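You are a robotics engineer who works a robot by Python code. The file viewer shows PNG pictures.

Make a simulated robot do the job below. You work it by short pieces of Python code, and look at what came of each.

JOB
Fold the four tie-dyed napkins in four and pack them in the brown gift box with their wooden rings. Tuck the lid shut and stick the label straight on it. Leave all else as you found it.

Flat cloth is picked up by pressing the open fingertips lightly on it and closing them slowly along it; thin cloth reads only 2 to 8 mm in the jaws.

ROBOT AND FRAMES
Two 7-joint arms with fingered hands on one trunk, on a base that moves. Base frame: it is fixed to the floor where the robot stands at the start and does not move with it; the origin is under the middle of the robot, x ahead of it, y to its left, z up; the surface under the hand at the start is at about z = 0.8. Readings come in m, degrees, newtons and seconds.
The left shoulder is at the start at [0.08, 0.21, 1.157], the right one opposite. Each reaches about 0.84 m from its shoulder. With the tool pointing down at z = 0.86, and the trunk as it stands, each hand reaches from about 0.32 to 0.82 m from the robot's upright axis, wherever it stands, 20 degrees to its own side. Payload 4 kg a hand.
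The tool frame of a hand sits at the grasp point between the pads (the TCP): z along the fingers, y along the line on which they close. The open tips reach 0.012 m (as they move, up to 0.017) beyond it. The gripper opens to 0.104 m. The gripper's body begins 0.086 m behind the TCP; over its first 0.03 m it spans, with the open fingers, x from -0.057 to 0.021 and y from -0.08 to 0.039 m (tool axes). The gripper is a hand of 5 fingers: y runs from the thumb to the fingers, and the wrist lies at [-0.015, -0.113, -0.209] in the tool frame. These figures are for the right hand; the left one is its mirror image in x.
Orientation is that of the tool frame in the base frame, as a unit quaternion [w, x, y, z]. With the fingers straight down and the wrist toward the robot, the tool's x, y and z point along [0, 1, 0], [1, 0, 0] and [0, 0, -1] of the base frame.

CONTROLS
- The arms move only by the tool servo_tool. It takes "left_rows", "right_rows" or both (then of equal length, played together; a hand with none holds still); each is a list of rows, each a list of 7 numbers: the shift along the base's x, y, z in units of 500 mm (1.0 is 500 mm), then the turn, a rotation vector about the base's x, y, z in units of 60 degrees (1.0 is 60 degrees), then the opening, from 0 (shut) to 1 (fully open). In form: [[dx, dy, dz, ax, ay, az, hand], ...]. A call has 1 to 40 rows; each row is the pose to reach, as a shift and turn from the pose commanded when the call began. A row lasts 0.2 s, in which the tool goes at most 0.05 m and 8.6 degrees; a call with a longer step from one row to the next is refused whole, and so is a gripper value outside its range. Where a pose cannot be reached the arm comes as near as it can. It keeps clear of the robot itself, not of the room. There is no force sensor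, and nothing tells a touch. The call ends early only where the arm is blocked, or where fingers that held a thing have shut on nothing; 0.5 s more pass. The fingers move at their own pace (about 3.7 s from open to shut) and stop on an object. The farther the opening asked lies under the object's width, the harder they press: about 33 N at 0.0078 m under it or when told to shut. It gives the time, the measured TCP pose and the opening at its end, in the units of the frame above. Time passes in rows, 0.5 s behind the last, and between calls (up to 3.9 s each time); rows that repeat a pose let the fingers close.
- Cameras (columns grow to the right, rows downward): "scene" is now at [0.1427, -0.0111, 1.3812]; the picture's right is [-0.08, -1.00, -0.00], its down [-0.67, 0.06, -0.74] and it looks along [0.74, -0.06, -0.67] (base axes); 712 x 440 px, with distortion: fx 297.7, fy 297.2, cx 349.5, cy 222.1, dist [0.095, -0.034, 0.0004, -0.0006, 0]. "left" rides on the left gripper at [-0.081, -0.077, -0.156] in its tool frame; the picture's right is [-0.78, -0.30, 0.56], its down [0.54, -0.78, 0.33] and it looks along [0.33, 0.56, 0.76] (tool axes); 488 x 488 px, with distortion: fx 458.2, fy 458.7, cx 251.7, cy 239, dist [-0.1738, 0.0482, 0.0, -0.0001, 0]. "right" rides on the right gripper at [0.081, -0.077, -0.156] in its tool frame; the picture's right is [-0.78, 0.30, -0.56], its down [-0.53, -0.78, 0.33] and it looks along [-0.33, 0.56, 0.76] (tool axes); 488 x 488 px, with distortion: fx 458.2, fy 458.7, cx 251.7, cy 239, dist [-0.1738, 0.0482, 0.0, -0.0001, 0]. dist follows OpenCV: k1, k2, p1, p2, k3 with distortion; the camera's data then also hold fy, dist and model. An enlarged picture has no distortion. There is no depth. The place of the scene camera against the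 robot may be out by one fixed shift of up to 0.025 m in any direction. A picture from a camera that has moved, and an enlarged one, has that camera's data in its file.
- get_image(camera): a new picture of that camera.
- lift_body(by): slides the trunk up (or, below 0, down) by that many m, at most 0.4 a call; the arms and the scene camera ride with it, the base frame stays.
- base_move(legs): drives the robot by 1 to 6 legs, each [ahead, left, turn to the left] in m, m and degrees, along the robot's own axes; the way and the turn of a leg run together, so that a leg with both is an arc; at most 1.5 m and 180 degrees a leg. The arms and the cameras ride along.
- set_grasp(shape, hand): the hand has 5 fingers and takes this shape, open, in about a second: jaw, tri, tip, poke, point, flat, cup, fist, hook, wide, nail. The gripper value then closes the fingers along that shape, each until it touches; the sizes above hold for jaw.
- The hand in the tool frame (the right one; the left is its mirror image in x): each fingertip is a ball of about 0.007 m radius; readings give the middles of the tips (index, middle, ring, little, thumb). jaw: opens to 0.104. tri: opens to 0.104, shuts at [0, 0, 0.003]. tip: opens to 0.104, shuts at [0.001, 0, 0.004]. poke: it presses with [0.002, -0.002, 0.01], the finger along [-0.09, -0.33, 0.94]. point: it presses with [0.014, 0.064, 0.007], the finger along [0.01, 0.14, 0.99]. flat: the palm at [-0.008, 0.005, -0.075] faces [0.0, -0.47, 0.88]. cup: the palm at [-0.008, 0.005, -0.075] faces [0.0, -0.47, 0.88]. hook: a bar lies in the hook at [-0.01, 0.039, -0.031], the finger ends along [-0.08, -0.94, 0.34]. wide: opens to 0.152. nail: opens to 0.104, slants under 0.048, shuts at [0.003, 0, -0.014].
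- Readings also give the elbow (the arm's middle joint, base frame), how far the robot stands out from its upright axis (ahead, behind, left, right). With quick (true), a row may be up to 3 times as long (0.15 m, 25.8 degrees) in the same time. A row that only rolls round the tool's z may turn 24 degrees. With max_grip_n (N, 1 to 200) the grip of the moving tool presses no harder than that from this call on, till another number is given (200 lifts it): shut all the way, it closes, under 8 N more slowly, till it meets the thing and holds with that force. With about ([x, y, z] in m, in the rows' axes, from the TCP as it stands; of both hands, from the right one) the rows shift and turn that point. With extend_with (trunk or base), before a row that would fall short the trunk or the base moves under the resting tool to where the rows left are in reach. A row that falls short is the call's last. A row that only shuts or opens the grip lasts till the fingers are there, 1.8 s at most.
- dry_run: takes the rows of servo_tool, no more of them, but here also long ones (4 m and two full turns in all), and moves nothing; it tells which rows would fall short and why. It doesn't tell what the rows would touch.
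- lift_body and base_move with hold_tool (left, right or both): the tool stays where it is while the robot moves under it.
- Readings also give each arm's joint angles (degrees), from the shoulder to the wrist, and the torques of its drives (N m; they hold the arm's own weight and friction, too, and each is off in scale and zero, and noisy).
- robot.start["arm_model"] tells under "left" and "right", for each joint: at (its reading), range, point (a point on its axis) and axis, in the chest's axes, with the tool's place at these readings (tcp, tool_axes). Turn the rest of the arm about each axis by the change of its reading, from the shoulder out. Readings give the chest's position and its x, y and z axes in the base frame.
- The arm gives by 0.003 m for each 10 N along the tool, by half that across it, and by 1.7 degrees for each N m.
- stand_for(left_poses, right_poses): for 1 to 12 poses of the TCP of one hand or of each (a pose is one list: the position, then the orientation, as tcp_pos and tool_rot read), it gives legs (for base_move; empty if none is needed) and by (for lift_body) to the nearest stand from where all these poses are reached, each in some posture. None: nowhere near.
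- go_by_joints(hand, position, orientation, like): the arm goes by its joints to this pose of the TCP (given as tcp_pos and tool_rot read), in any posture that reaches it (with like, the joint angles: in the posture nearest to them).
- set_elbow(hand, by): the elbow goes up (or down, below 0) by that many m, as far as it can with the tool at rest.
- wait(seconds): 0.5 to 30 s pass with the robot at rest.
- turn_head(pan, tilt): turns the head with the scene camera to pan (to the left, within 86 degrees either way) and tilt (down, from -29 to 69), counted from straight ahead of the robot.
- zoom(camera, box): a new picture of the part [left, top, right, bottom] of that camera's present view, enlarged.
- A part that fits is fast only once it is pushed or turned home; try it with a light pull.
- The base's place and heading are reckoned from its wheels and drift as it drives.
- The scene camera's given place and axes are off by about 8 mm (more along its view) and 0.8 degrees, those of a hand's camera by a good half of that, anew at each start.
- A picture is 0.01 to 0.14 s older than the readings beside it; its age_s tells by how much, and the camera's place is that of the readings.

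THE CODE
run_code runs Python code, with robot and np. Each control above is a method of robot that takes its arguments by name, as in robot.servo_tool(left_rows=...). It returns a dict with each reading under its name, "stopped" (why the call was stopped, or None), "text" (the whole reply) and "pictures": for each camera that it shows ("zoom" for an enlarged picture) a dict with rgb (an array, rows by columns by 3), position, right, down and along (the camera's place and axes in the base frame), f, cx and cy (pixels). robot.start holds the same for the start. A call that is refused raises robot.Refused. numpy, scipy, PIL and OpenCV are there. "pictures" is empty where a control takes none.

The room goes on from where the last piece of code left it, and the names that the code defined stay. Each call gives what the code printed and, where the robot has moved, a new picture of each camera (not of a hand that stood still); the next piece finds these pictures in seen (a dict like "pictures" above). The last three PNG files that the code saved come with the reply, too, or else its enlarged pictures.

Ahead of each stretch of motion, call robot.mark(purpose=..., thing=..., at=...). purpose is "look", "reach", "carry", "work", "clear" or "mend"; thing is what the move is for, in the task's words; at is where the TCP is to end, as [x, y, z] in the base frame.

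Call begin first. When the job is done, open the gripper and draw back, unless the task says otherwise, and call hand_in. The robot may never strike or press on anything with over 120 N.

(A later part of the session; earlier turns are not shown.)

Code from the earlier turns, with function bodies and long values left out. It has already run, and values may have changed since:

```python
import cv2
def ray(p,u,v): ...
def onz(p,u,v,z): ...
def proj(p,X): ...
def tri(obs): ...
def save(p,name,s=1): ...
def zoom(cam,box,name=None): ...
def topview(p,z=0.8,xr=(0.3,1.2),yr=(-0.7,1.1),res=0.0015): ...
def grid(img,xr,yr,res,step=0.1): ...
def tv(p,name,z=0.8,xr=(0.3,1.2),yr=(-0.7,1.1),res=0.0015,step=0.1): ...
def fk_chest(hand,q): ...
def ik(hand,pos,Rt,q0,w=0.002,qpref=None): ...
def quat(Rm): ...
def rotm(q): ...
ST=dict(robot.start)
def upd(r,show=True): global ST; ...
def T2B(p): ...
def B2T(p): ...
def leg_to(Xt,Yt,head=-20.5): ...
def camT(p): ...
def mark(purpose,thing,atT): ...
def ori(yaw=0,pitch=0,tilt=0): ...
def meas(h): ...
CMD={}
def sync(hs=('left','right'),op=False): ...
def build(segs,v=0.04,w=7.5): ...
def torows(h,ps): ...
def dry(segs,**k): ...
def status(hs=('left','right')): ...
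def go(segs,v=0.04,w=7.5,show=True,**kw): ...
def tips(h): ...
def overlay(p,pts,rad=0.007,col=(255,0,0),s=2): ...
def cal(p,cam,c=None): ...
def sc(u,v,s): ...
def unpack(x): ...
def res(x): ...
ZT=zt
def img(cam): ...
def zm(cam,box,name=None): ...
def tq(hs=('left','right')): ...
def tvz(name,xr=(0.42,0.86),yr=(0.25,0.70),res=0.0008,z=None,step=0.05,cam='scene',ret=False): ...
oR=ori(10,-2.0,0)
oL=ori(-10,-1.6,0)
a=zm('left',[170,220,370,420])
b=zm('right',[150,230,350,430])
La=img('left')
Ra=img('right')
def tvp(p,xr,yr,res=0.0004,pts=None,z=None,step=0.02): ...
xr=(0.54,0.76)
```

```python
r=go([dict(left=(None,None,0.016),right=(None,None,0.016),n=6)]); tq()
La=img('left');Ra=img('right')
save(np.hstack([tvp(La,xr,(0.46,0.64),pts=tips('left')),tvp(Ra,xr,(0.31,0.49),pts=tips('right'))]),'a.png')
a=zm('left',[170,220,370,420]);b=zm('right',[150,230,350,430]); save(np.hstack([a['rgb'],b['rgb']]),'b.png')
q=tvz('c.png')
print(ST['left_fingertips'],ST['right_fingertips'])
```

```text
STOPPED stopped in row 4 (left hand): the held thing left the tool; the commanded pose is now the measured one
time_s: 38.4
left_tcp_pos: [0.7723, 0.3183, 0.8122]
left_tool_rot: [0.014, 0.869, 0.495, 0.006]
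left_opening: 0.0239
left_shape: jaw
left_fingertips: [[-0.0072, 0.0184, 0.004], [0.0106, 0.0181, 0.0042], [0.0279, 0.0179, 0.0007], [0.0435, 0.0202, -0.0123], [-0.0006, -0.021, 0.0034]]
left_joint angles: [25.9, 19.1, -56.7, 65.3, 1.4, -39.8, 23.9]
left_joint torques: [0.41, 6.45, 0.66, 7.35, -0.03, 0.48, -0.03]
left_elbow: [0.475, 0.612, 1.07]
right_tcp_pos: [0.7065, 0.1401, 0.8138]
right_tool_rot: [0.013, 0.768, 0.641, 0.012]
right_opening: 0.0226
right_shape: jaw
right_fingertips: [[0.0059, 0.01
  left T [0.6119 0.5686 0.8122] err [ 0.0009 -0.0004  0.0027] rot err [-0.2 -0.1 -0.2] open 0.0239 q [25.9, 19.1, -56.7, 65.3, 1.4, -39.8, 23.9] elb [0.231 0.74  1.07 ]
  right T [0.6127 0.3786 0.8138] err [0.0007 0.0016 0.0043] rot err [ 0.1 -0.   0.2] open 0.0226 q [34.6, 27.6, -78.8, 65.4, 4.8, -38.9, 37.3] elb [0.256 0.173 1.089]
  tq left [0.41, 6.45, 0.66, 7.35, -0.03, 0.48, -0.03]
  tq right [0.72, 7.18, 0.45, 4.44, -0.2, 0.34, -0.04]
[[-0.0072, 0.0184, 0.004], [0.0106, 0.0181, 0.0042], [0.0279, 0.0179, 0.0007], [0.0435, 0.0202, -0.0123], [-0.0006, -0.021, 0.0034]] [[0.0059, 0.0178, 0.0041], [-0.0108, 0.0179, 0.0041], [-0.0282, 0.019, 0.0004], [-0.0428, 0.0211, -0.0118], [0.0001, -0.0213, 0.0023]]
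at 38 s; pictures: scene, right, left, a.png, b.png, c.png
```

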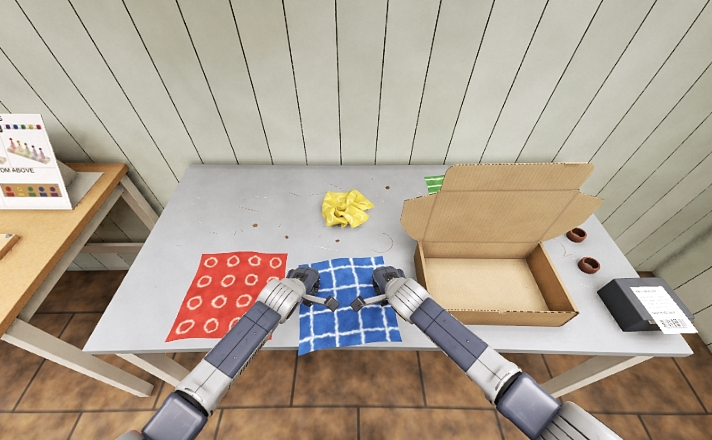

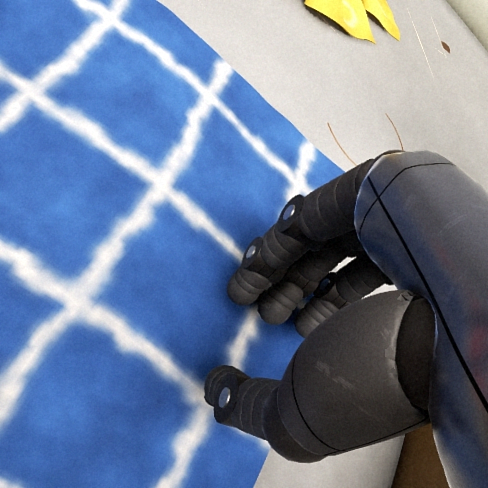

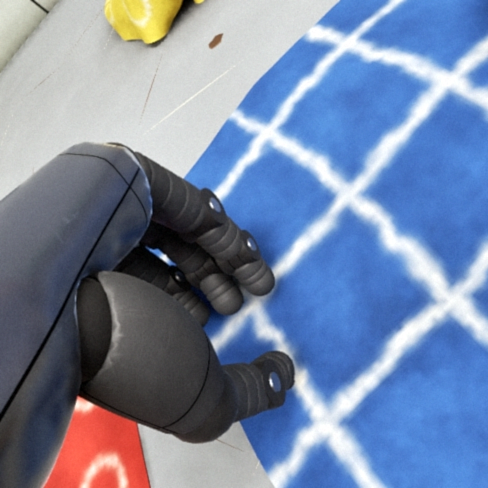

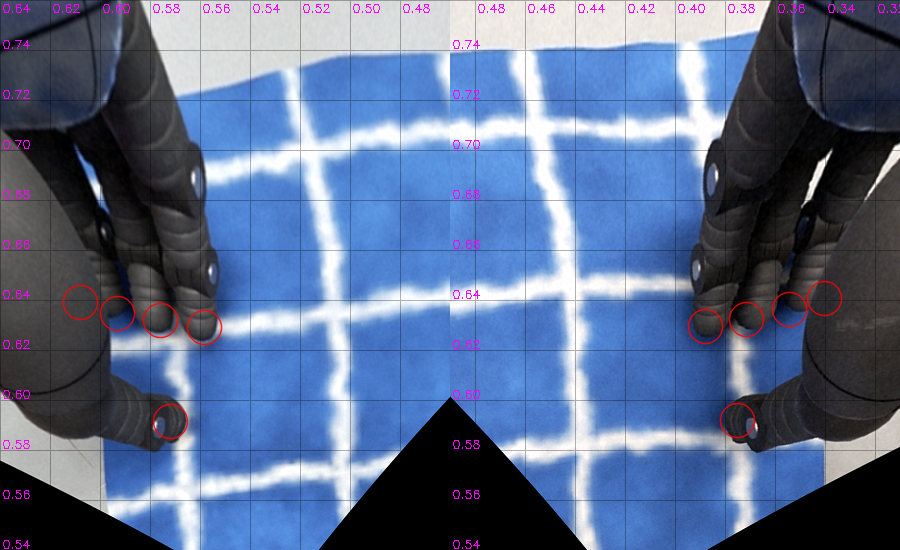

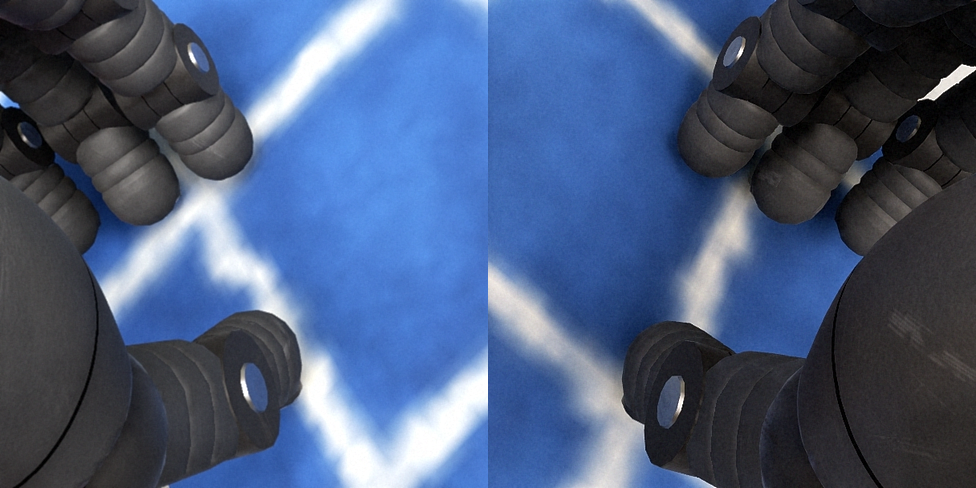

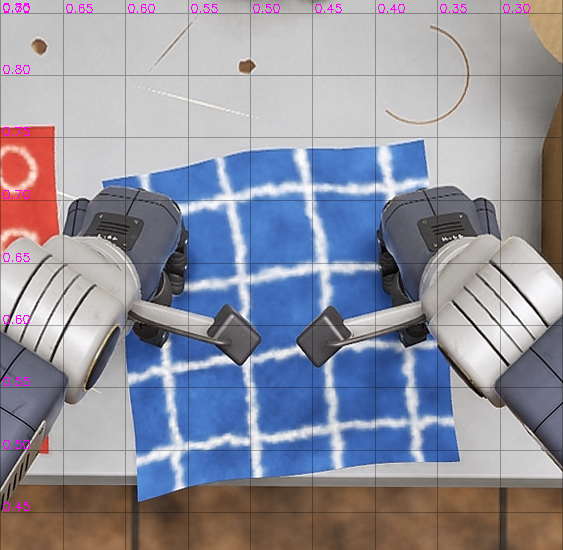

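```python
mark('mend','blue napkin',[0.615,0.377,0.814])
oR=ori(16,-0.8,0); oL=ori(-4,-0.8,0)
r=go([dict(left=([0.612,0.569,0.823],None,0.024),right=([0.613,0.378,0.823],None,0.024),n=1),
      dict(left=([0.592,0.570,0.823],oL,0.104),right=([0.615,0.377,0.823],oR,0.104),n=14),
      dict(left=([0.592,0.570,0.8132],oL,0.104),right=([0.615,0.377,0.8132],oR,0.104),n=4)]); tq()
print(tips('left'),tips('right'))
q,g1=tvz(None,ret=True)
r=go([dict(left=(None,None,0.075),right=(None,None,0.075),n=6)]); tq()
print(tips('left'),tips('right'))
q,g2=tvz(None,ret=True); save(np.hstack([g1,g2]),'a.png')
```

```text
t 42.6 19 rows
  left T [0.5918 0.5701 0.8122] err [-0.0002  0.0001 -0.001 ] rot err [ 0.1 -0.3  0. ] open 0.0978 q [25.6, 14.2, -54.7, 69.5, -8.0, -43.8, 32.1] elb [0.208 0.728 1.063]
  right T [0.6148 0.3762 0.8114] err [-0.0002 -0.0008 -0.0018] rot err [-0.  -0.1  0. ] open 0.0967 q [35.4, 30.9, -81.4, 63.7, 14.5, -36.4, 28.1] elb [0.267 0.162 1.098]
  tq left [0.48, 7.06, 1.13, 9.49, -0.21, 0.91, 0.09]
  tq right [0.78, 8.39, 1.38, 5.44, -0.27, 0.79, 0.04]
[[0.6491 0.5598 0.8101]
 [0.6517 0.5766 0.8091]
 [0.6526 0.5934 0.8133]
 [0.6512 0.6104 0.8323]
 [0.5321 0.5731 0.8104]] [[0.6699 0.3986 0.8093]
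 [0.6742 0.3816 0.8078]
 [0.681  0.3664 0.8117]
 [0.6774 0.3504 0.8292]
 [0.558  0.3598 0.8083]]
STOPPED stopped in row 2 (right hand): the held thing left the tool; the commanded pose is now the measured one
time_s: 44.0
left_tcp_pos: [0.7542, 0.3265, 0.8122]
left_tool_rot: [0.008, 0.841, 0.54, 0.006]
left_opening: 0.0942
left_shape: jaw
left_fingertips: [[-0.0061, 0.0541, 0.004], [0.012, 0.0549, 0.0038], [0.0269, 0.0556, -0.0001], [0.0432, 0.0534, -0.0168], [-0.0005, -0.0554, 0.0026]]
left_joint angles: [25.6, 14.3, -54.7, 69.5, -7.9, -43.8, 32.1]
left_joint torques: [0.66, 5.99, 0.67, 9.63, -0.3, 0.85, -0.03]
left_elbow: [0.45, 0.609, 1.063]
right_tcp_pos: [0.7076, 0.1371, 0.8117]
right_tool_rot: [0.005, 0.734, 0.679, 0.005]
right_opening: 0.0982
right_shape: jaw
right_fingertips: [[0.006, 0.054
  left T [0.5921 0.5699 0.8122] err [ 0.0001 -0.0001 -0.001 ] rot err [ 0.1 -0.3 -0.1] open 0.0942 q [25.6, 14.3, -54.7, 69.5, -7.9, -43.8, 32.1] elb [0.208 0.728 1.063]
  right T [0.6148 0.3762 0.8117] err [-0.0002 -0.0008 -0.0015] rot err [ 0. -0.  0.] open 0.0982 q [35.4, 30.9, -81.4, 63.8, 14.5, -36.5, 28.0] elb [0.267 0.162 1.098]
  tq left [0.66, 5.99, 0.67, 9.63, -0.3, 0.85, -0.03]
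  tq right [0.91, 8.65, 1.23, 5.61, -0.28, 0.88, 0.04]
[[0.6457 0.56   0.8093]
 [0.6478 0.578  0.8095]
 [0.6495 0.5928 0.8134]
 [0.6481 0.6092 0.8301]
 [0.5369 0.5734 0.8085]] [[0.6652 0.397  0.8092]
 [0.6702 0.3808 0.8083]
 [0.6755 0.3644 0.8125]
 [0.6783 0.3497 0.8288]
 [0.5568 0.3593 0.8091]]
at 44 s; pictures: scene, right, left, a.png
```

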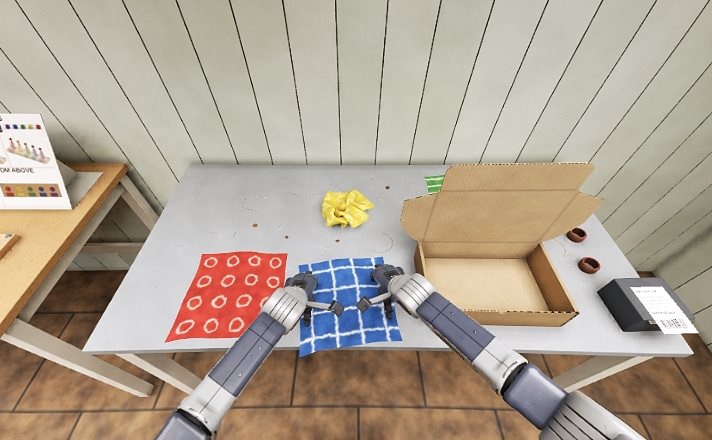

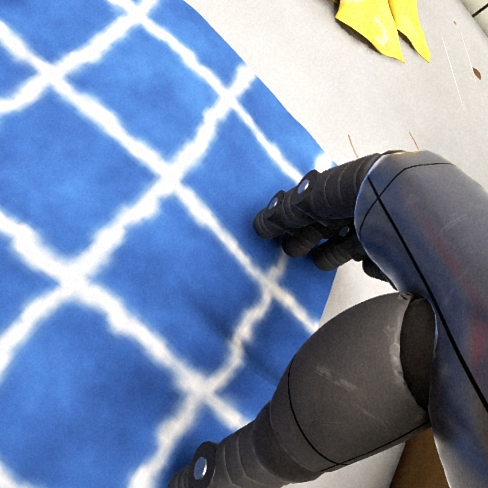

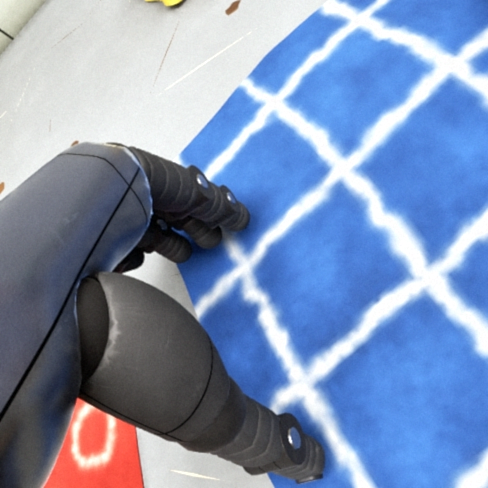

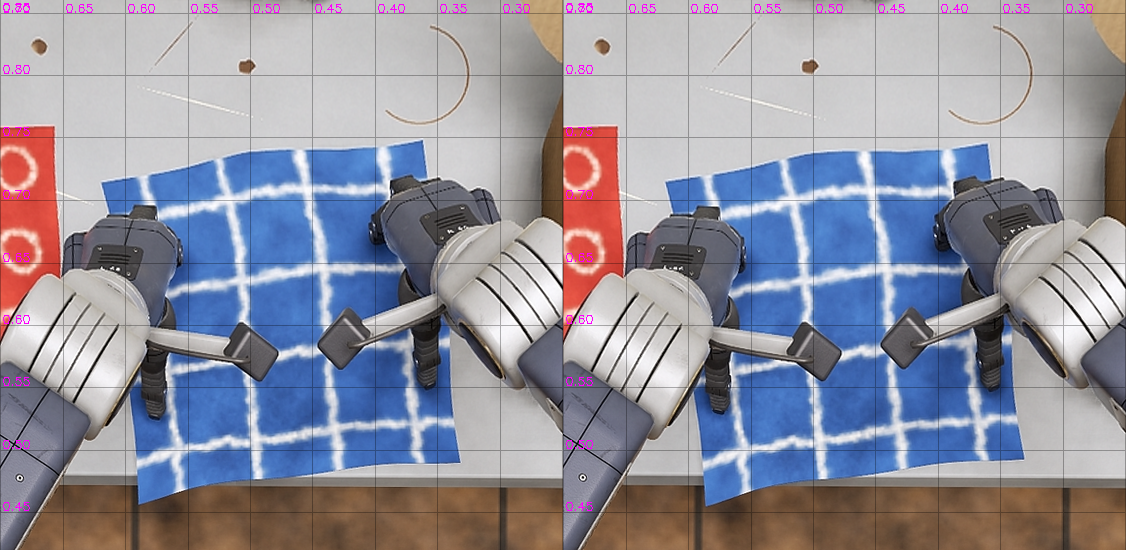

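```python
mark('work','blue napkin',[0.615,0.377,0.812])
r=go([dict(left=(None,None,0.065),right=(None,None,0.065),n=5)]); tq()
print(tips('left'),tips('right'))
q=tvz('a.png')
```

```text
STOPPED stopped in row 4 (right hand): the held thing left the tool; the commanded pose is now the measured one
time_s: 46.7
left_tcp_pos: [0.7538, 0.3268, 0.8122]
left_tool_rot: [0.007, 0.841, 0.54, 0.005]
left_opening: 0.0735
left_shape: jaw
left_fingertips: [[-0.0057, 0.0424, 0.0045], [0.0115, 0.0423, 0.0036], [0.0277, 0.0446, -0.0003], [0.043, 0.0447, -0.0131], [0.0005, -0.0474, 0.0027]]
left_joint angles: [25.6, 14.3, -54.7, 69.5, -7.9, -43.8, 32.1]
left_joint torques: [0.61, 5.98, 0.76, 9.43, -0.28, 0.96, 0.04]
left_elbow: [0.45, 0.609, 1.063]
right_tcp_pos: [0.7076, 0.1372, 0.8125]
right_tool_rot: [0.006, 0.734, 0.679, 0.005]
right_opening: 0.0692
right_shape: jaw
right_fingertips: [[0.0053, 0.04
  left T [0.5916 0.5701 0.8122] err [-0.0005  0.0001  0.    ] rot err [-0.   0.2 -0. ] open 0.0735 q [25.6, 14.3, -54.7, 69.5, -7.9, -43.8, 32.1] elb [0.208 0.728 1.063]
  right T [0.6147 0.3763 0.8125] err [-0.      0.0001  0.0008] rot err [-0.1 -0.1 -0. ] open 0.0692 q [35.4, 30.9, -81.4, 63.8, 14.6, -36.6, 28.0] elb [0.267 0.162 1.098]
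  tq left [0.61, 5.98, 0.76, 9.43, -0.28, 0.96, 0.04]
  tq right [0.18, 8.03, 1.04, 4.65, -0.16, 0.71, -0.02]
[[0.6336 0.5614 0.8084]
 [0.6347 0.5785 0.8093]
 [0.6381 0.5945 0.8133]
 [0.639  0.6098 0.8261]
 [0.5444 0.574  0.8087]] [[0.6576 0.3942 0.8095]
 [0.659  0.378  0.8089]
 [0.664  0.3624 0.8127]
 [0.669  0.3474 0.8265]
 [0.574  0.3642 0.8083]]
at 47 s; pictures: scene, right, left, a.png
```

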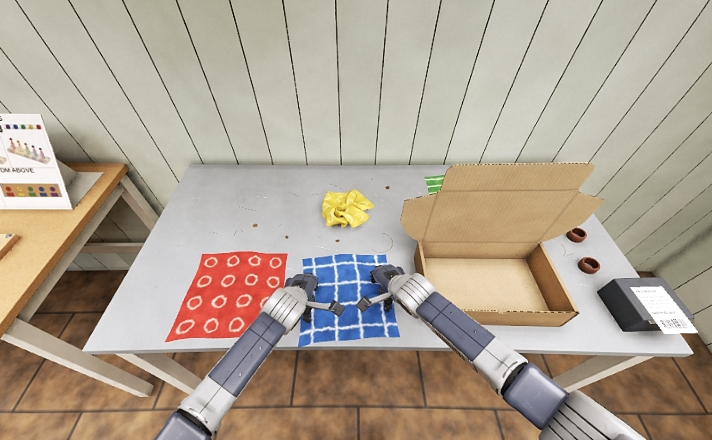

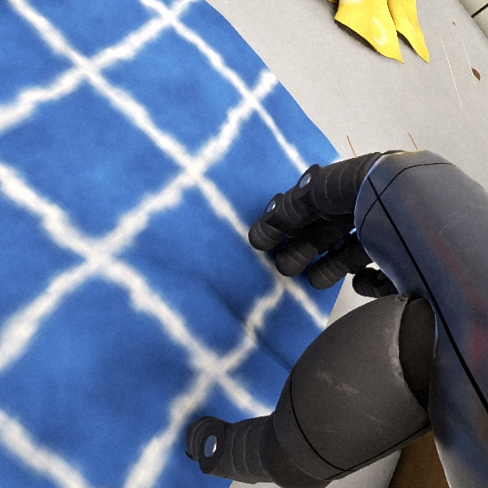

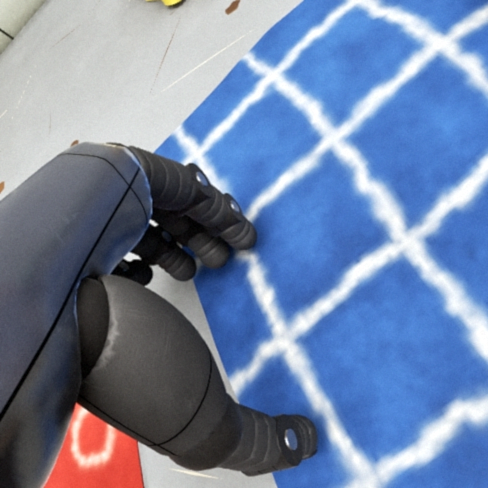

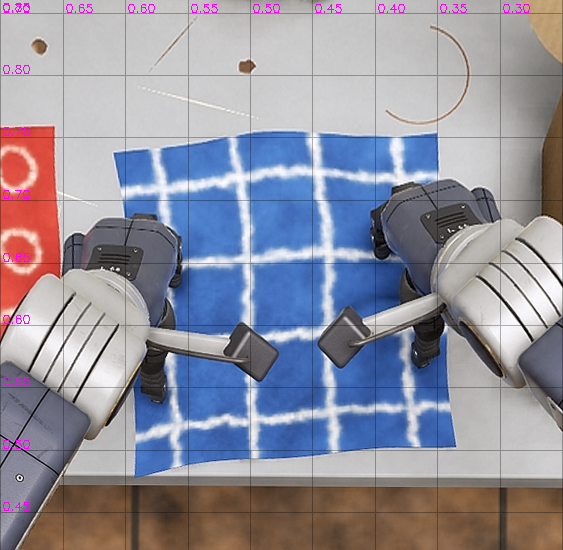

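```python
mark('mend','blue napkin',[0.626,0.376,0.809])
oR=ori(13,-0.7,0); oL=ori(-7,-0.7,0)
pl=[0.611,0.564];pr=[0.626,0.377]
r=go([dict(left=([0.592,0.570,0.822],None,0.075),right=([0.615,0.376,0.822],None,0.072),n=1),
      dict(left=(pl+[0.822],oL,0.104),right=(pr+[0.822],oR,0.104),n=7),
      dict(left=(pl+[0.8085],oL,0.104),right=(pr+[0.8085],oR,0.104),n=4)]); tq()
q,g1=tvz(None,ret=True)
mark('work','blue napkin',[0.626,0.376,0.809])
oR2=ori(13,-1.2,0); oL2=ori(-7,-1.2,0)
r=go([dict(left=(pl+[0.8088],oL2,0.055),right=(pr+[0.8088],oR2,0.055),n=8)]); tq()
print(tips('left'),tips('right'))
q,g2=tvz(None,ret=True); save(np.hstack([g1,g2]),'a.png')
```

```text
t 49.7 12 rows
  left T [0.6109 0.564  0.8102] err [-0.0001 -0.      0.0017] rot err [ 0.2 -0.3  0.1] open 0.0973 q [21.8, 19.5, -54.5, 64.3, -3.0, -42.0, 30.9] elb [0.235 0.734 1.07 ]
  right T [0.6266 0.3769 0.8111] err [ 0.0006 -0.0001  0.0026] rot err [ 0.3 -0.2  0.1] open 0.0996 q [31.0, 31.6, -77.7, 60.7, 12.6, -36.6, 32.1] elb [0.277 0.17  1.099]
  tq left [0.3, 7.7, 0.95, 6.8, -0.15, 0.44, -0.03]
  tq right [0.4, 8.47, 0.98, 3.56, -0.13, 0.41, 0.03]
STOPPED stopped in row 8 (right hand): the held thing left the tool; the commanded pose is now the measured one
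time_s: 52.4
left_tcp_pos: [0.7715, 0.3142, 0.8122]
left_tool_rot: [0.006, 0.854, 0.519, 0.006]
left_opening: 0.0587
left_shape: jaw
left_fingertips: [[-0.0062, 0.0333, 0.0046], [0.0108, 0.0336, 0.004], [0.0275, 0.0348, 0.0003], [0.0435, 0.0367, -0.0121], [0.0, -0.0395, 0.0023]]
left_joint angles: [21.9, 19.6, -54.4, 64.7, -2.8, -42.3, 30.7]
left_joint torques: [0.72, 6.63, 0.96, 8.24, -0.17, 0.57, -0.06]
left_elbow: [0.478, 0.605, 1.07]
right_tcp_pos: [0.7204, 0.1346, 0.813]
right_tool_rot: [0.005, 0.752, 0.659, 0.008]
right_opening: 0.057
right_shape: jaw
right_fingertips: [[0.0056, 0.0344, 
  left T [0.6126 0.5645 0.8122] err [0.0016 0.0005 0.0037] rot err [ 0.2 -0.3  0.1] open 0.0587 q [21.9, 19.6, -54.4, 64.7, -2.8, -42.3, 30.7] elb [0.236 0.734 1.07 ]
  right T [0.6276 0.3784 0.813 ] err [0.0016 0.0014 0.0045] rot err [ 0.4 -0.3 -0. ] open 0.057 q [30.9, 31.6, -77.5, 61.1, 12.6, -37.0, 32.2] elb [0.277 0.17  1.099]
  tq left [0.72, 6.63, 0.96, 8.24, -0.17, 0.57, -0.06]
  tq right [0.39, 7.52, 0.04, 3.12, -0.06, 0.08, -0.12]
[[0.645  0.5543 0.8081]
 [0.6473 0.5712 0.8088]
 [0.6505 0.5876 0.8126]
 [0.6541 0.6032 0.8251]
 [0.5734 0.5693 0.8092]] [[0.66   0.3916 0.8101]
 [0.6642 0.3754 0.8099]
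 [0.6678 0.3584 0.8121]
 [0.6726 0.3455 0.8259]
 [0.5905 0.3704 0.8101]]
at 53 s; pictures: scene, right, left, a.png
```

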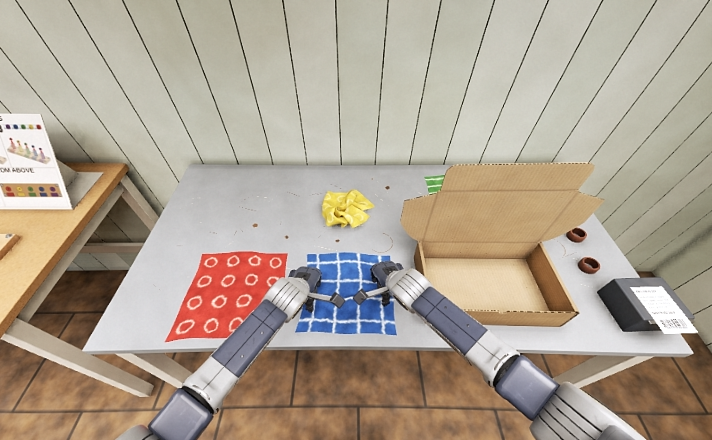

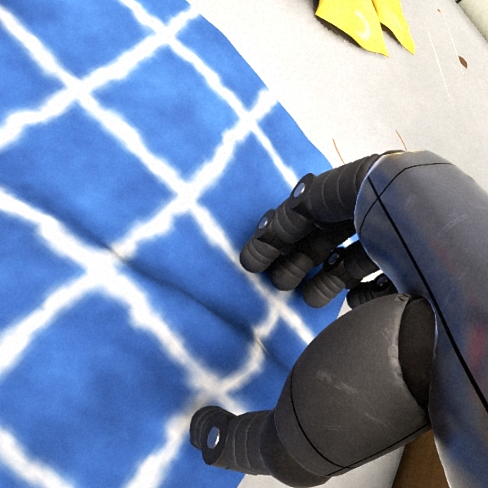

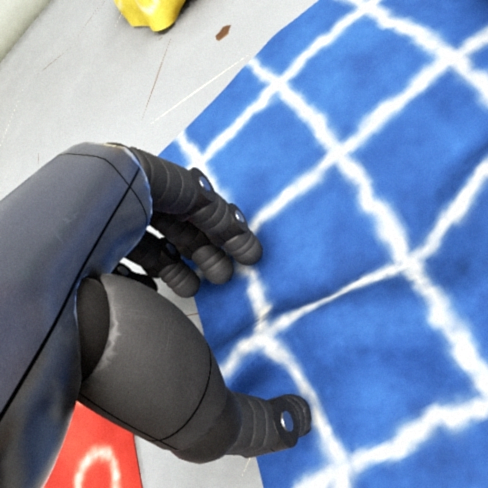

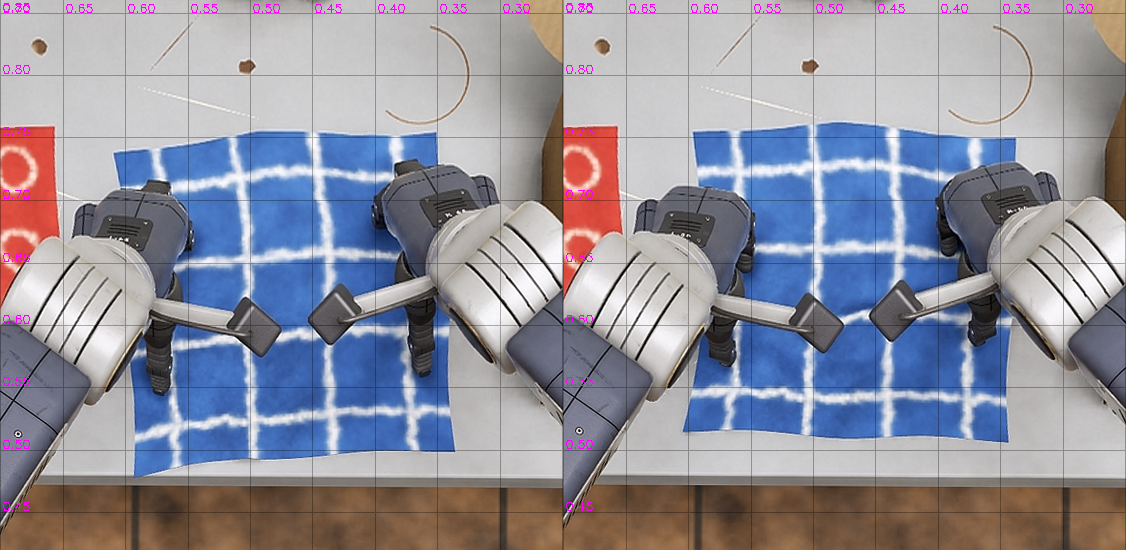

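```python
def shut(tg,n=10,tries=4):
    """tg: hand -> (p,R); close to 0 while holding the pressing pose, going on after stall stops"""
    for i in range(tries):
        o=max(ST[h+'_opening'] for h in tg); nn=max(2,int(np.ceil(o/0.006)))
        for h in tg: CMD[h][2]=min(CMD[h][2],ST[h+'_opening'])
        s1={h:(p,Rm,max(0,CMD[h][2]-0.008)) for h,(p,Rm) in tg.items()}; s1['n']=1
        s2={h:(np.array(p)+[0,0,0.0003],Rm,0.0) for h,(p,Rm) in tg.items()}; s2['n']=nn
        s3={h:(None,None,0.0) for h in tg}; s3['n']=1
        r=go([s1,s2,s3],show=False)
        if not r['stopped']: break
    status(tuple(tg)); return r
r=shut({'left':([0.613,0.564,0.8095],ori(-7,-0.5,0)),'right':([0.626,0.377,0.8098],ori(13,-1.2,0))})
print(tips('left'),tips('right'))
q=tvz('a.png')
```

```text
STOPPED stopped in row 3 (right hand): the held thing left the tool; the commanded pose is now the measured one
time_s: 55.0
left_tcp_pos: [0.7713, 0.3135, 0.811]
left_tool_rot: [0.001, 0.854, 0.519, 0.003]
left_opening: 0.0177
left_shape: jaw
left_fingertips: [[-0.0048, 0.0119, 0.003], [0.0113, 0.0138, 0.0031], [0.0276, 0.0101, -0.0001], [0.0419, 0.0117, -0.0121], [-0.0007, -0.015, 0.0016]]
left_joint angles: [21.4, 20.1, -54.3, 64.2, -2.0, -42.8, 30.6]
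left_joint torques: [0.74, 6.13, 0.64, 7.4, -0.14, 0.44, -0.09]
left_elbow: [0.481, 0.604, 1.071]
right_tcp_pos: [0.7209, 0.1334, 0.8136]
right_tool_rot: [0.009, 0.751, 0.66, 0.009]
right_opening: 0.0477
right_shape: jaw
right_fingertips: [[0.0058, 0.02
  left T [0.6127 0.5638 0.811 ] err [ 0.0001 -0.0007 -0.0012] rot err [0.1 0.7 0. ] open 0.0177 q [21.4, 20.1, -54.3, 64.2, -2.0, -42.8, 30.6] elb [0.239 0.734 1.071]
  right T [0.6285 0.3774 0.8136] err [ 0.0009 -0.0009  0.0006] rot err [-0.1 -0.5  0.2] open 0.0477 q [31.2, 31.3, -77.4, 61.4, 11.9, -36.8, 32.2] elb [0.275 0.17  1.098]
  left T [0.6129 0.5638 0.811 ] err [-0.0001 -0.0002  0.0012] rot err [-0.  -0.2  0. ] open 0.0011 q [21.4, 20.1, -54.3, 63.9, -2.0, -42.1, 30.5] elb [0.238 0.734 1.071]
  right T [0.625  0.3786 0.8119] err [-0.001   0.0016  0.0018] rot err [ 0.4 -0.7  0.2] open 0.0067 q [31.9, 30.5, -77.6, 61.5, 10.9, -35.9, 32.2] elb [0.271 0.171 1.096]
[[0.6187 0.5554 0.8081]
 [0.6205 0.5755 0.8074]
 [0.6183 0.5908 0.8113]
 [0.6227 0.6046 0.8227]
 [0.6104 0.5652 0.8099]] [[0.6378 0.3856 0.808 ]
 [0.6367 0.369  0.8101]
 [0.6385 0.3523 0.8118]
 [0.6433 0.3386 0.8241]
 [0.6325 0.3789 0.8162]]
at 59 s; pictures: scene, right, left, a.png
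```

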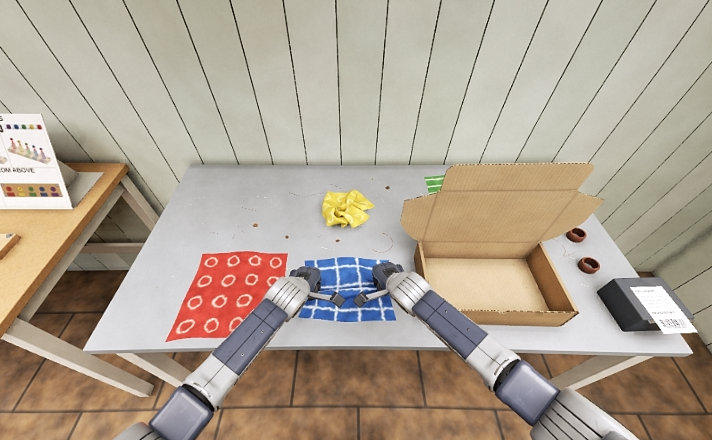

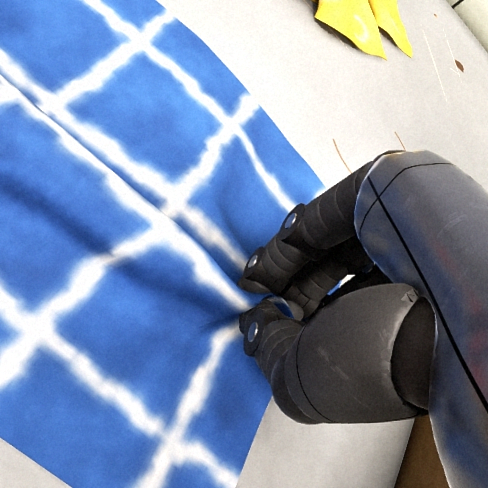

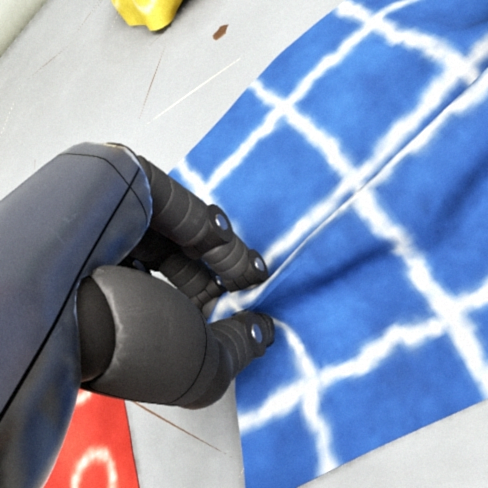

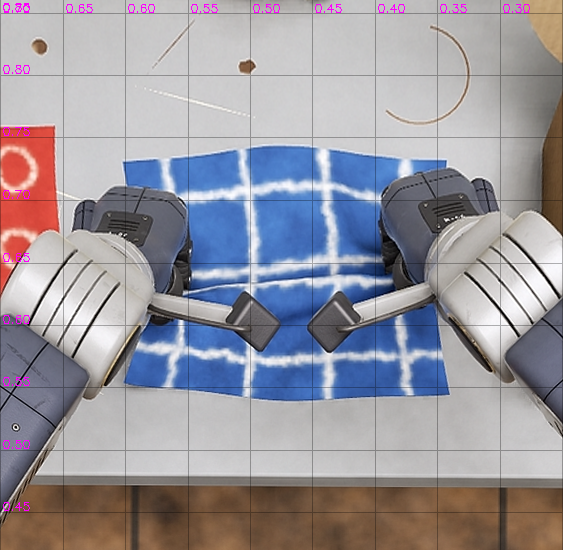

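```python
mark('work','blue napkin',[0.6,0.377,0.97])
r=go([dict(left=([0.613,0.564,0.83],None,0),right=([0.62,0.377,0.83],None,0),n=2),
      dict(left=([0.60,0.566,0.97],ori(-10,0,0),0),right=([0.592,0.375,0.97],ori(10,0,0),0),v=0.025)])
zm('scene',[270,220,440,350],'a.png');
```

```text
t 61.1 8 rows
  left T [0.5988 0.5656 0.9693] err [-0.0012 -0.0004 -0.0007] rot err [-0.2  0.1  0.2] open 0.0002 q [27.0, 23.0, -53.5, 93.2, 6.6, -71.5, 20.7] elb [0.246 0.749 1.076]
  right T [0.5909 0.3756 0.9701] err [-0.0011  0.0006  0.0001] rot err [ 0.1 -0.1  0.1] open 0.0046 q [41.2, 33.5, -76.9, 95.1, 14.3, -69.2, 31.8] elb [0.264 0.145 1.104]
at 61 s; pictures: scene, right, left, a.png
```

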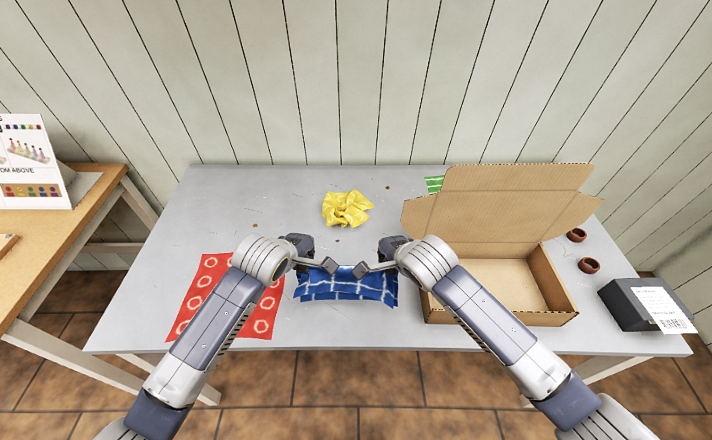

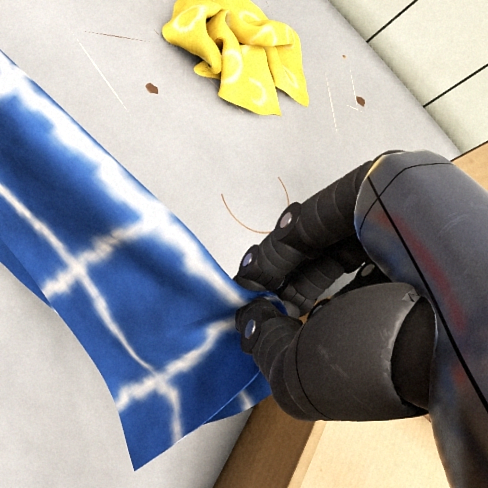

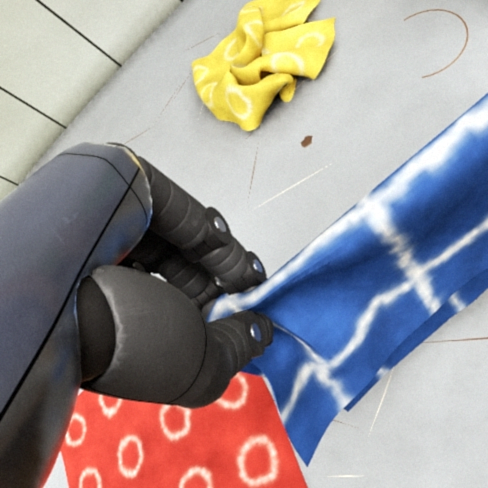

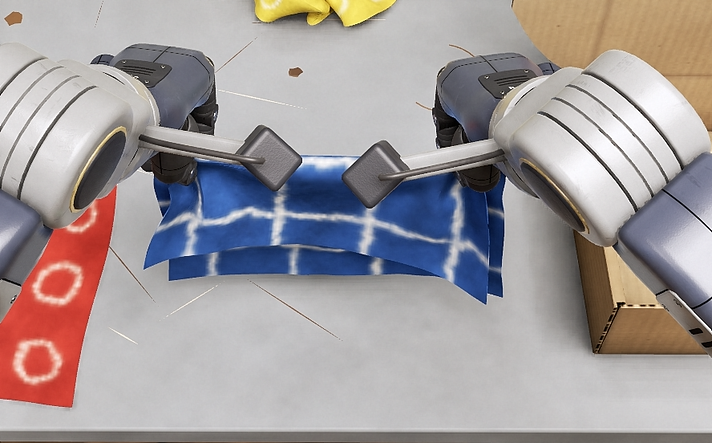

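```python
oL=ori(-10,0,0);oR=ori(10,0,0)
mark('work','blue napkin',[0.69,0.375,0.825])
r=go([dict(left=([0.54,0.567,0.96],oL,0),right=([0.54,0.374,0.96],oR,0),v=0.02),
      dict(left=([0.545,0.567,0.945],oL,0),right=([0.545,0.374,0.945],oR,0),n=2),
      dict(left=([0.62,0.567,0.885],oL,0),right=([0.62,0.374,0.885],oR,0),v=0.015),
      dict(left=([0.69,0.567,0.828],oL,0),right=([0.69,0.374,0.828],oR,0),v=0.015)])
q=tvz('a.png')
```

```text
t 65.7 20 rows
  left T [0.6905 0.5655 0.8283] err [ 0.0005 -0.0015  0.0003] rot err [-0.3  0.1  0.2] open 0.0002 q [11.6, 35.6, -50.4, 47.5, 13.5, -38.6, 23.8] elb [0.316 0.733 1.105]
  right T [0.6898 0.375  0.8285] err [-0.0002  0.001   0.0005] rot err [0.2 0.  0.2] open 0.0046 q [18.2, 41.6, -70.8, 47.7, 22.1, -36.0, 31.9] elb [0.334 0.187 1.128]
at 66 s; pictures: scene, right, left, a.png
```

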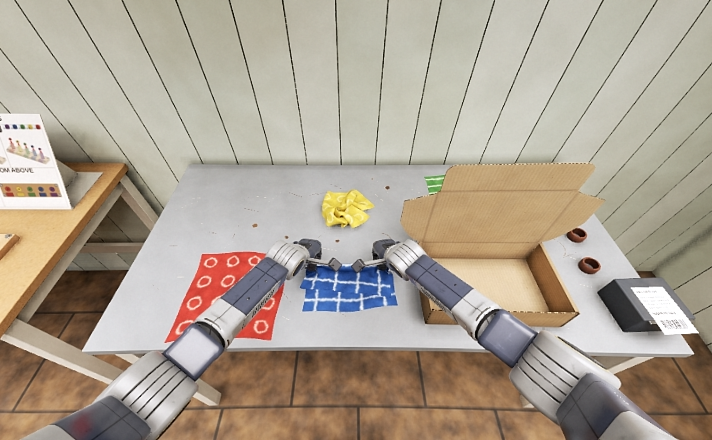

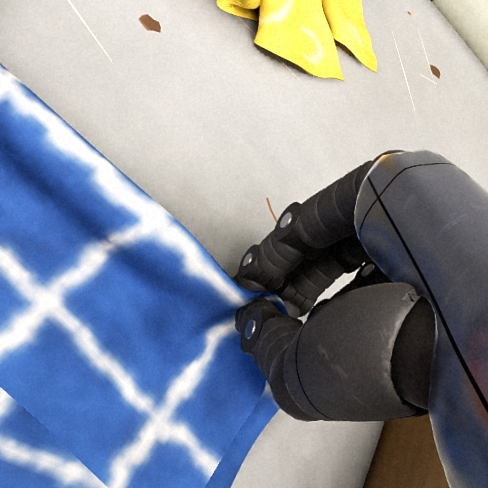

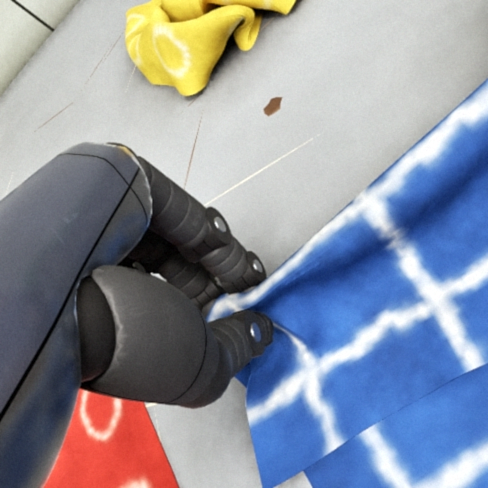

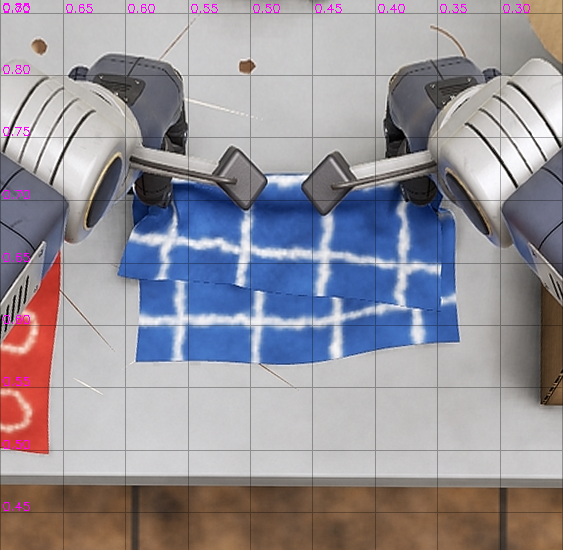

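```python
r=go([dict(left=([0.68,0.565,0.822],oL,0),right=([0.686,0.372,0.822],oR,0),n=2),
      dict(left=([0.63,0.56,0.822],oL,0),right=([0.668,0.368,0.822],oR,0),n=6)])
q=tvz('a.png')
```

```text
t 67.7 8 rows
  left T [0.63   0.5579 0.8227] err [ 0.     -0.0021  0.0007] rot err [-0.5 -0.   0.2] open 0.0002 q [19.4, 23.9, -53.5, 62.4, 4.0, -43.0, 26.1] elb [0.258 0.738 1.077]
  right T [0.6671 0.3709 0.8219] err [-0.0009  0.0029 -0.0001] rot err [ 0.2 -0.1  0.3] open 0.0046 q [22.8, 37.5, -71.9, 53.1, 17.9, -37.1, 32.3] elb [0.312 0.179 1.115]
at 68 s; pictures: scene, right, left, a.png
```

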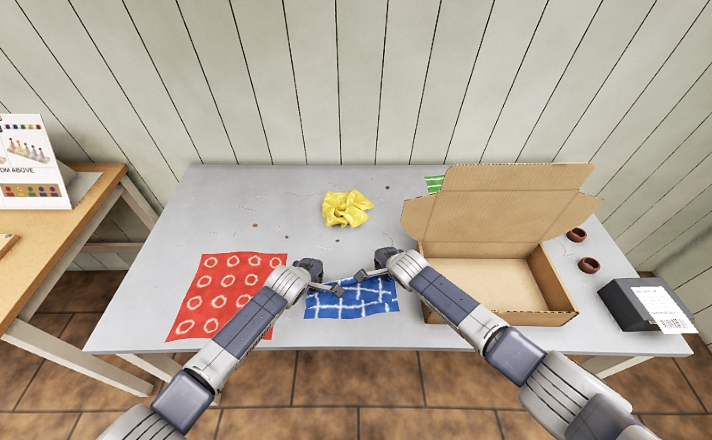

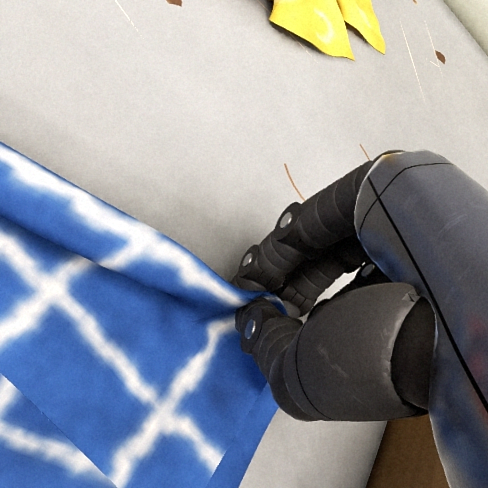

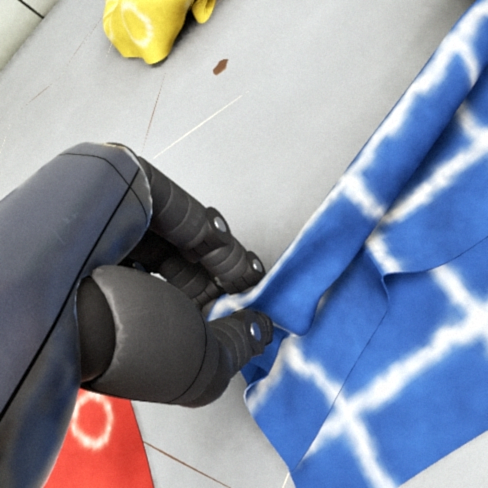

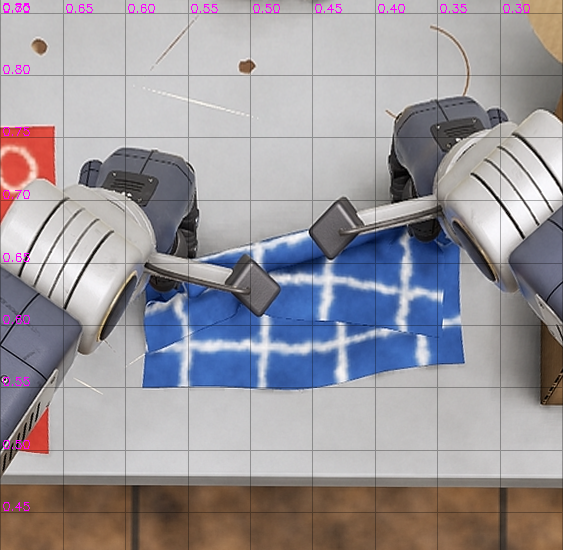

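```python
mark('mend','blue napkin',[0.55,0.374,0.825])
r=go([dict(left=([0.61,0.565,0.90],oL,0),right=([0.62,0.372,0.90],oR,0),v=0.03),
      dict(left=([0.53,0.567,0.955],oL,0),right=([0.53,0.374,0.955],oR,0),v=0.03),
      dict(left=([0.44,0.567,0.945],oL,0),right=([0.44,0.374,0.945],oR,0),v=0.02),
      dict(left=([0.435,0.567,0.90],oL,0),right=([0.435,0.374,0.90],oR,0),v=0.015),
      dict(left=([0.49,0.567,0.84],oL,0),right=([0.49,0.374,0.84],oR,0),v=0.02),
      dict(left=([0.562,0.567,0.826],oL,0),right=([0.547,0.374,0.826],oR,0),v=0.015)])
q=tvz('a.png',xr=(0.38,0.72))
```

```text
t 73.6 27 rows
  left T [0.5615 0.5661 0.8254] err [-0.0005 -0.0009 -0.0006] rot err [0.1 0.1 0.2] open 0.0002 q [31.7, 7.3, -54.2, 77.8, -4.1, -46.1, 16.6] elb [0.172 0.713 1.057]
  right T [0.5462 0.3752 0.8259] err [-0.0008  0.0012 -0.0001] rot err [0.1 0.1 0.2] open 0.0046 q [58.7, 20.0, -97.1, 80.8, 0.3, -46.1, 34.0] elb [0.193 0.166 1.075]
at 74 s; pictures: scene, right, left, a.png
```

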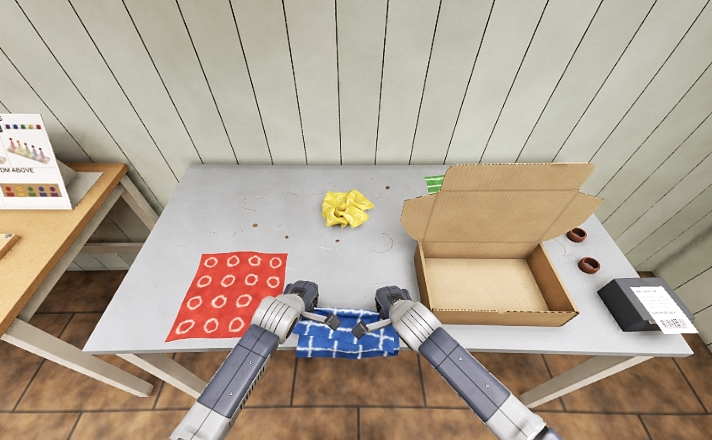

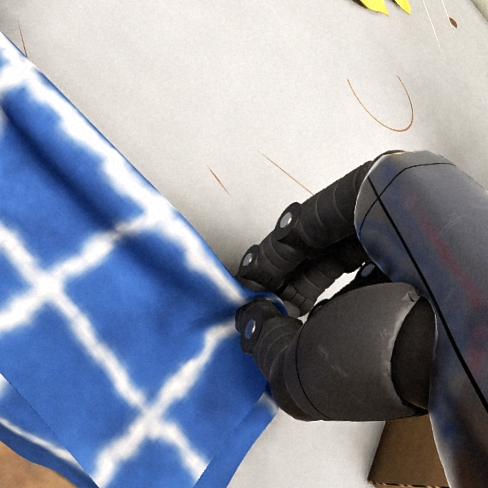

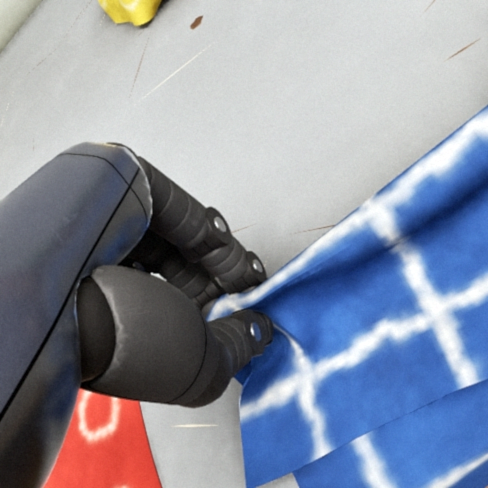

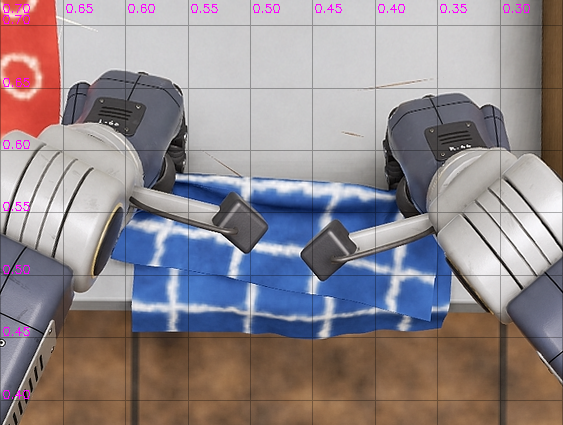

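```python
za=zm('scene',[285,300,410,378],'a.png')
Ra=img('right');La=img('left')
for uv in[(68,328),(90,328),(640,318),(612,300),(40,283)]: print(uv,onz(za,*uv,ZT))
```

```text
(68, 328) [0.4539 0.5928 0.8012]
(90, 328) [0.4538 0.5833 0.8012]
(640, 318) [0.4571 0.3463 0.8012]
(612, 300) [0.4646 0.3577 0.8012]
(40, 283) [0.4726 0.6071 0.8012]
at 74 s; pictures: a.png
```

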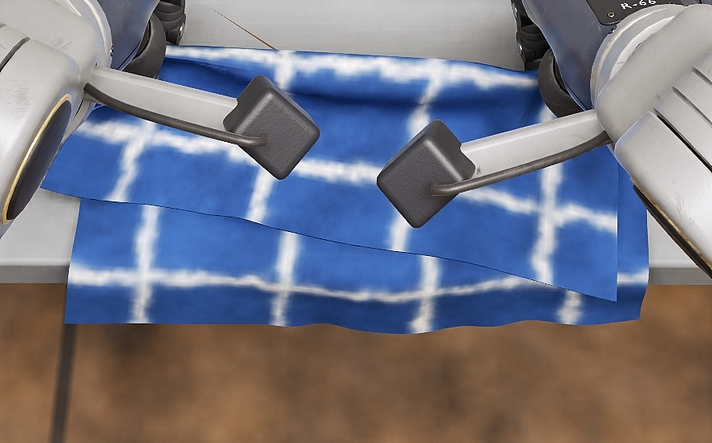

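```python
oL=ori(-6,-3,0);oR=ori(12,-3,0)
r=go([dict(left=([0.655,0.562,0.822],oL,0),right=([0.64,0.372,0.822],oR,0),v=0.02),
      dict(left=([0.66,0.562,0.813],oL,0),right=([0.645,0.372,0.813],oR,0),n=2)])
q,g1=tvz(None,xr=(0.44,0.80),ret=True)
r=go([dict(left=([0.645,0.562,0.8128],oL,0.03),right=([0.6375,0.372,0.8128],oR,0.015),n=8)]);tq()
q,g2=tvz(None,xr=(0.44,0.80),ret=True); save(np.hstack([g1,g2]),'a.png')
print(tips('left'),tips('right'))
```

```text
t 76.1 7 rows
  left T [0.6597 0.562  0.8114] err [-0.0003  0.     -0.0016] rot err [-0.3 -0.  -0. ] open 0.0002 q [14.9, 28.0, -53.1, 53.7, 0.1, -36.8, 36.0] elb [0.28  0.735 1.087]
  right T [0.6447 0.3725 0.8125] err [-0.0003  0.0005 -0.0005] rot err [ 0.2 -0.1 -0.2] open 0.0046 q [29.7, 33.6, -78.6, 58.1, 11.2, -33.5, 36.7] elb [0.288 0.167 1.105]
t 78.3 8 rows
  left T [0.6445 0.5623 0.8136] err [-0.0005  0.0003  0.0008] rot err [-0.3 -0.  -0. ] open 0.0327 q [17.3, 24.9, -53.4, 57.9, -1.9, -38.4, 35.2] elb [0.264 0.735 1.08 ]
  right T [0.6373 0.3712 0.8142] err [-0.0002 -0.0008  0.0014] rot err [ 0.1 -0.2 -0.3] open 0.0169 q [31.6, 32.4, -79.1, 60.1, 10.1, -34.4, 36.3] elb [0.279 0.166 1.102]
  tq left [0.52, 7.95, 0.65, 6.65, -0.07, 0.19, -0.16]
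  tq right [0.78, 7.63, 0.32, 3.48, -0.04, 0.02, -0.12]
[[0.6663 0.5542 0.8112]
 [0.6683 0.5712 0.8101]
 [0.6706 0.5879 0.814 ]
 [0.672  0.6027 0.8265]
 [0.6186 0.5656 0.8087]] [[0.6506 0.3805 0.811 ]
 [0.6532 0.3635 0.8112]
 [0.6572 0.3462 0.8156]
 [0.6608 0.3331 0.8274]
 [0.6194 0.368  0.8109]]
at 78 s; pictures: scene, right, left, a.png
```

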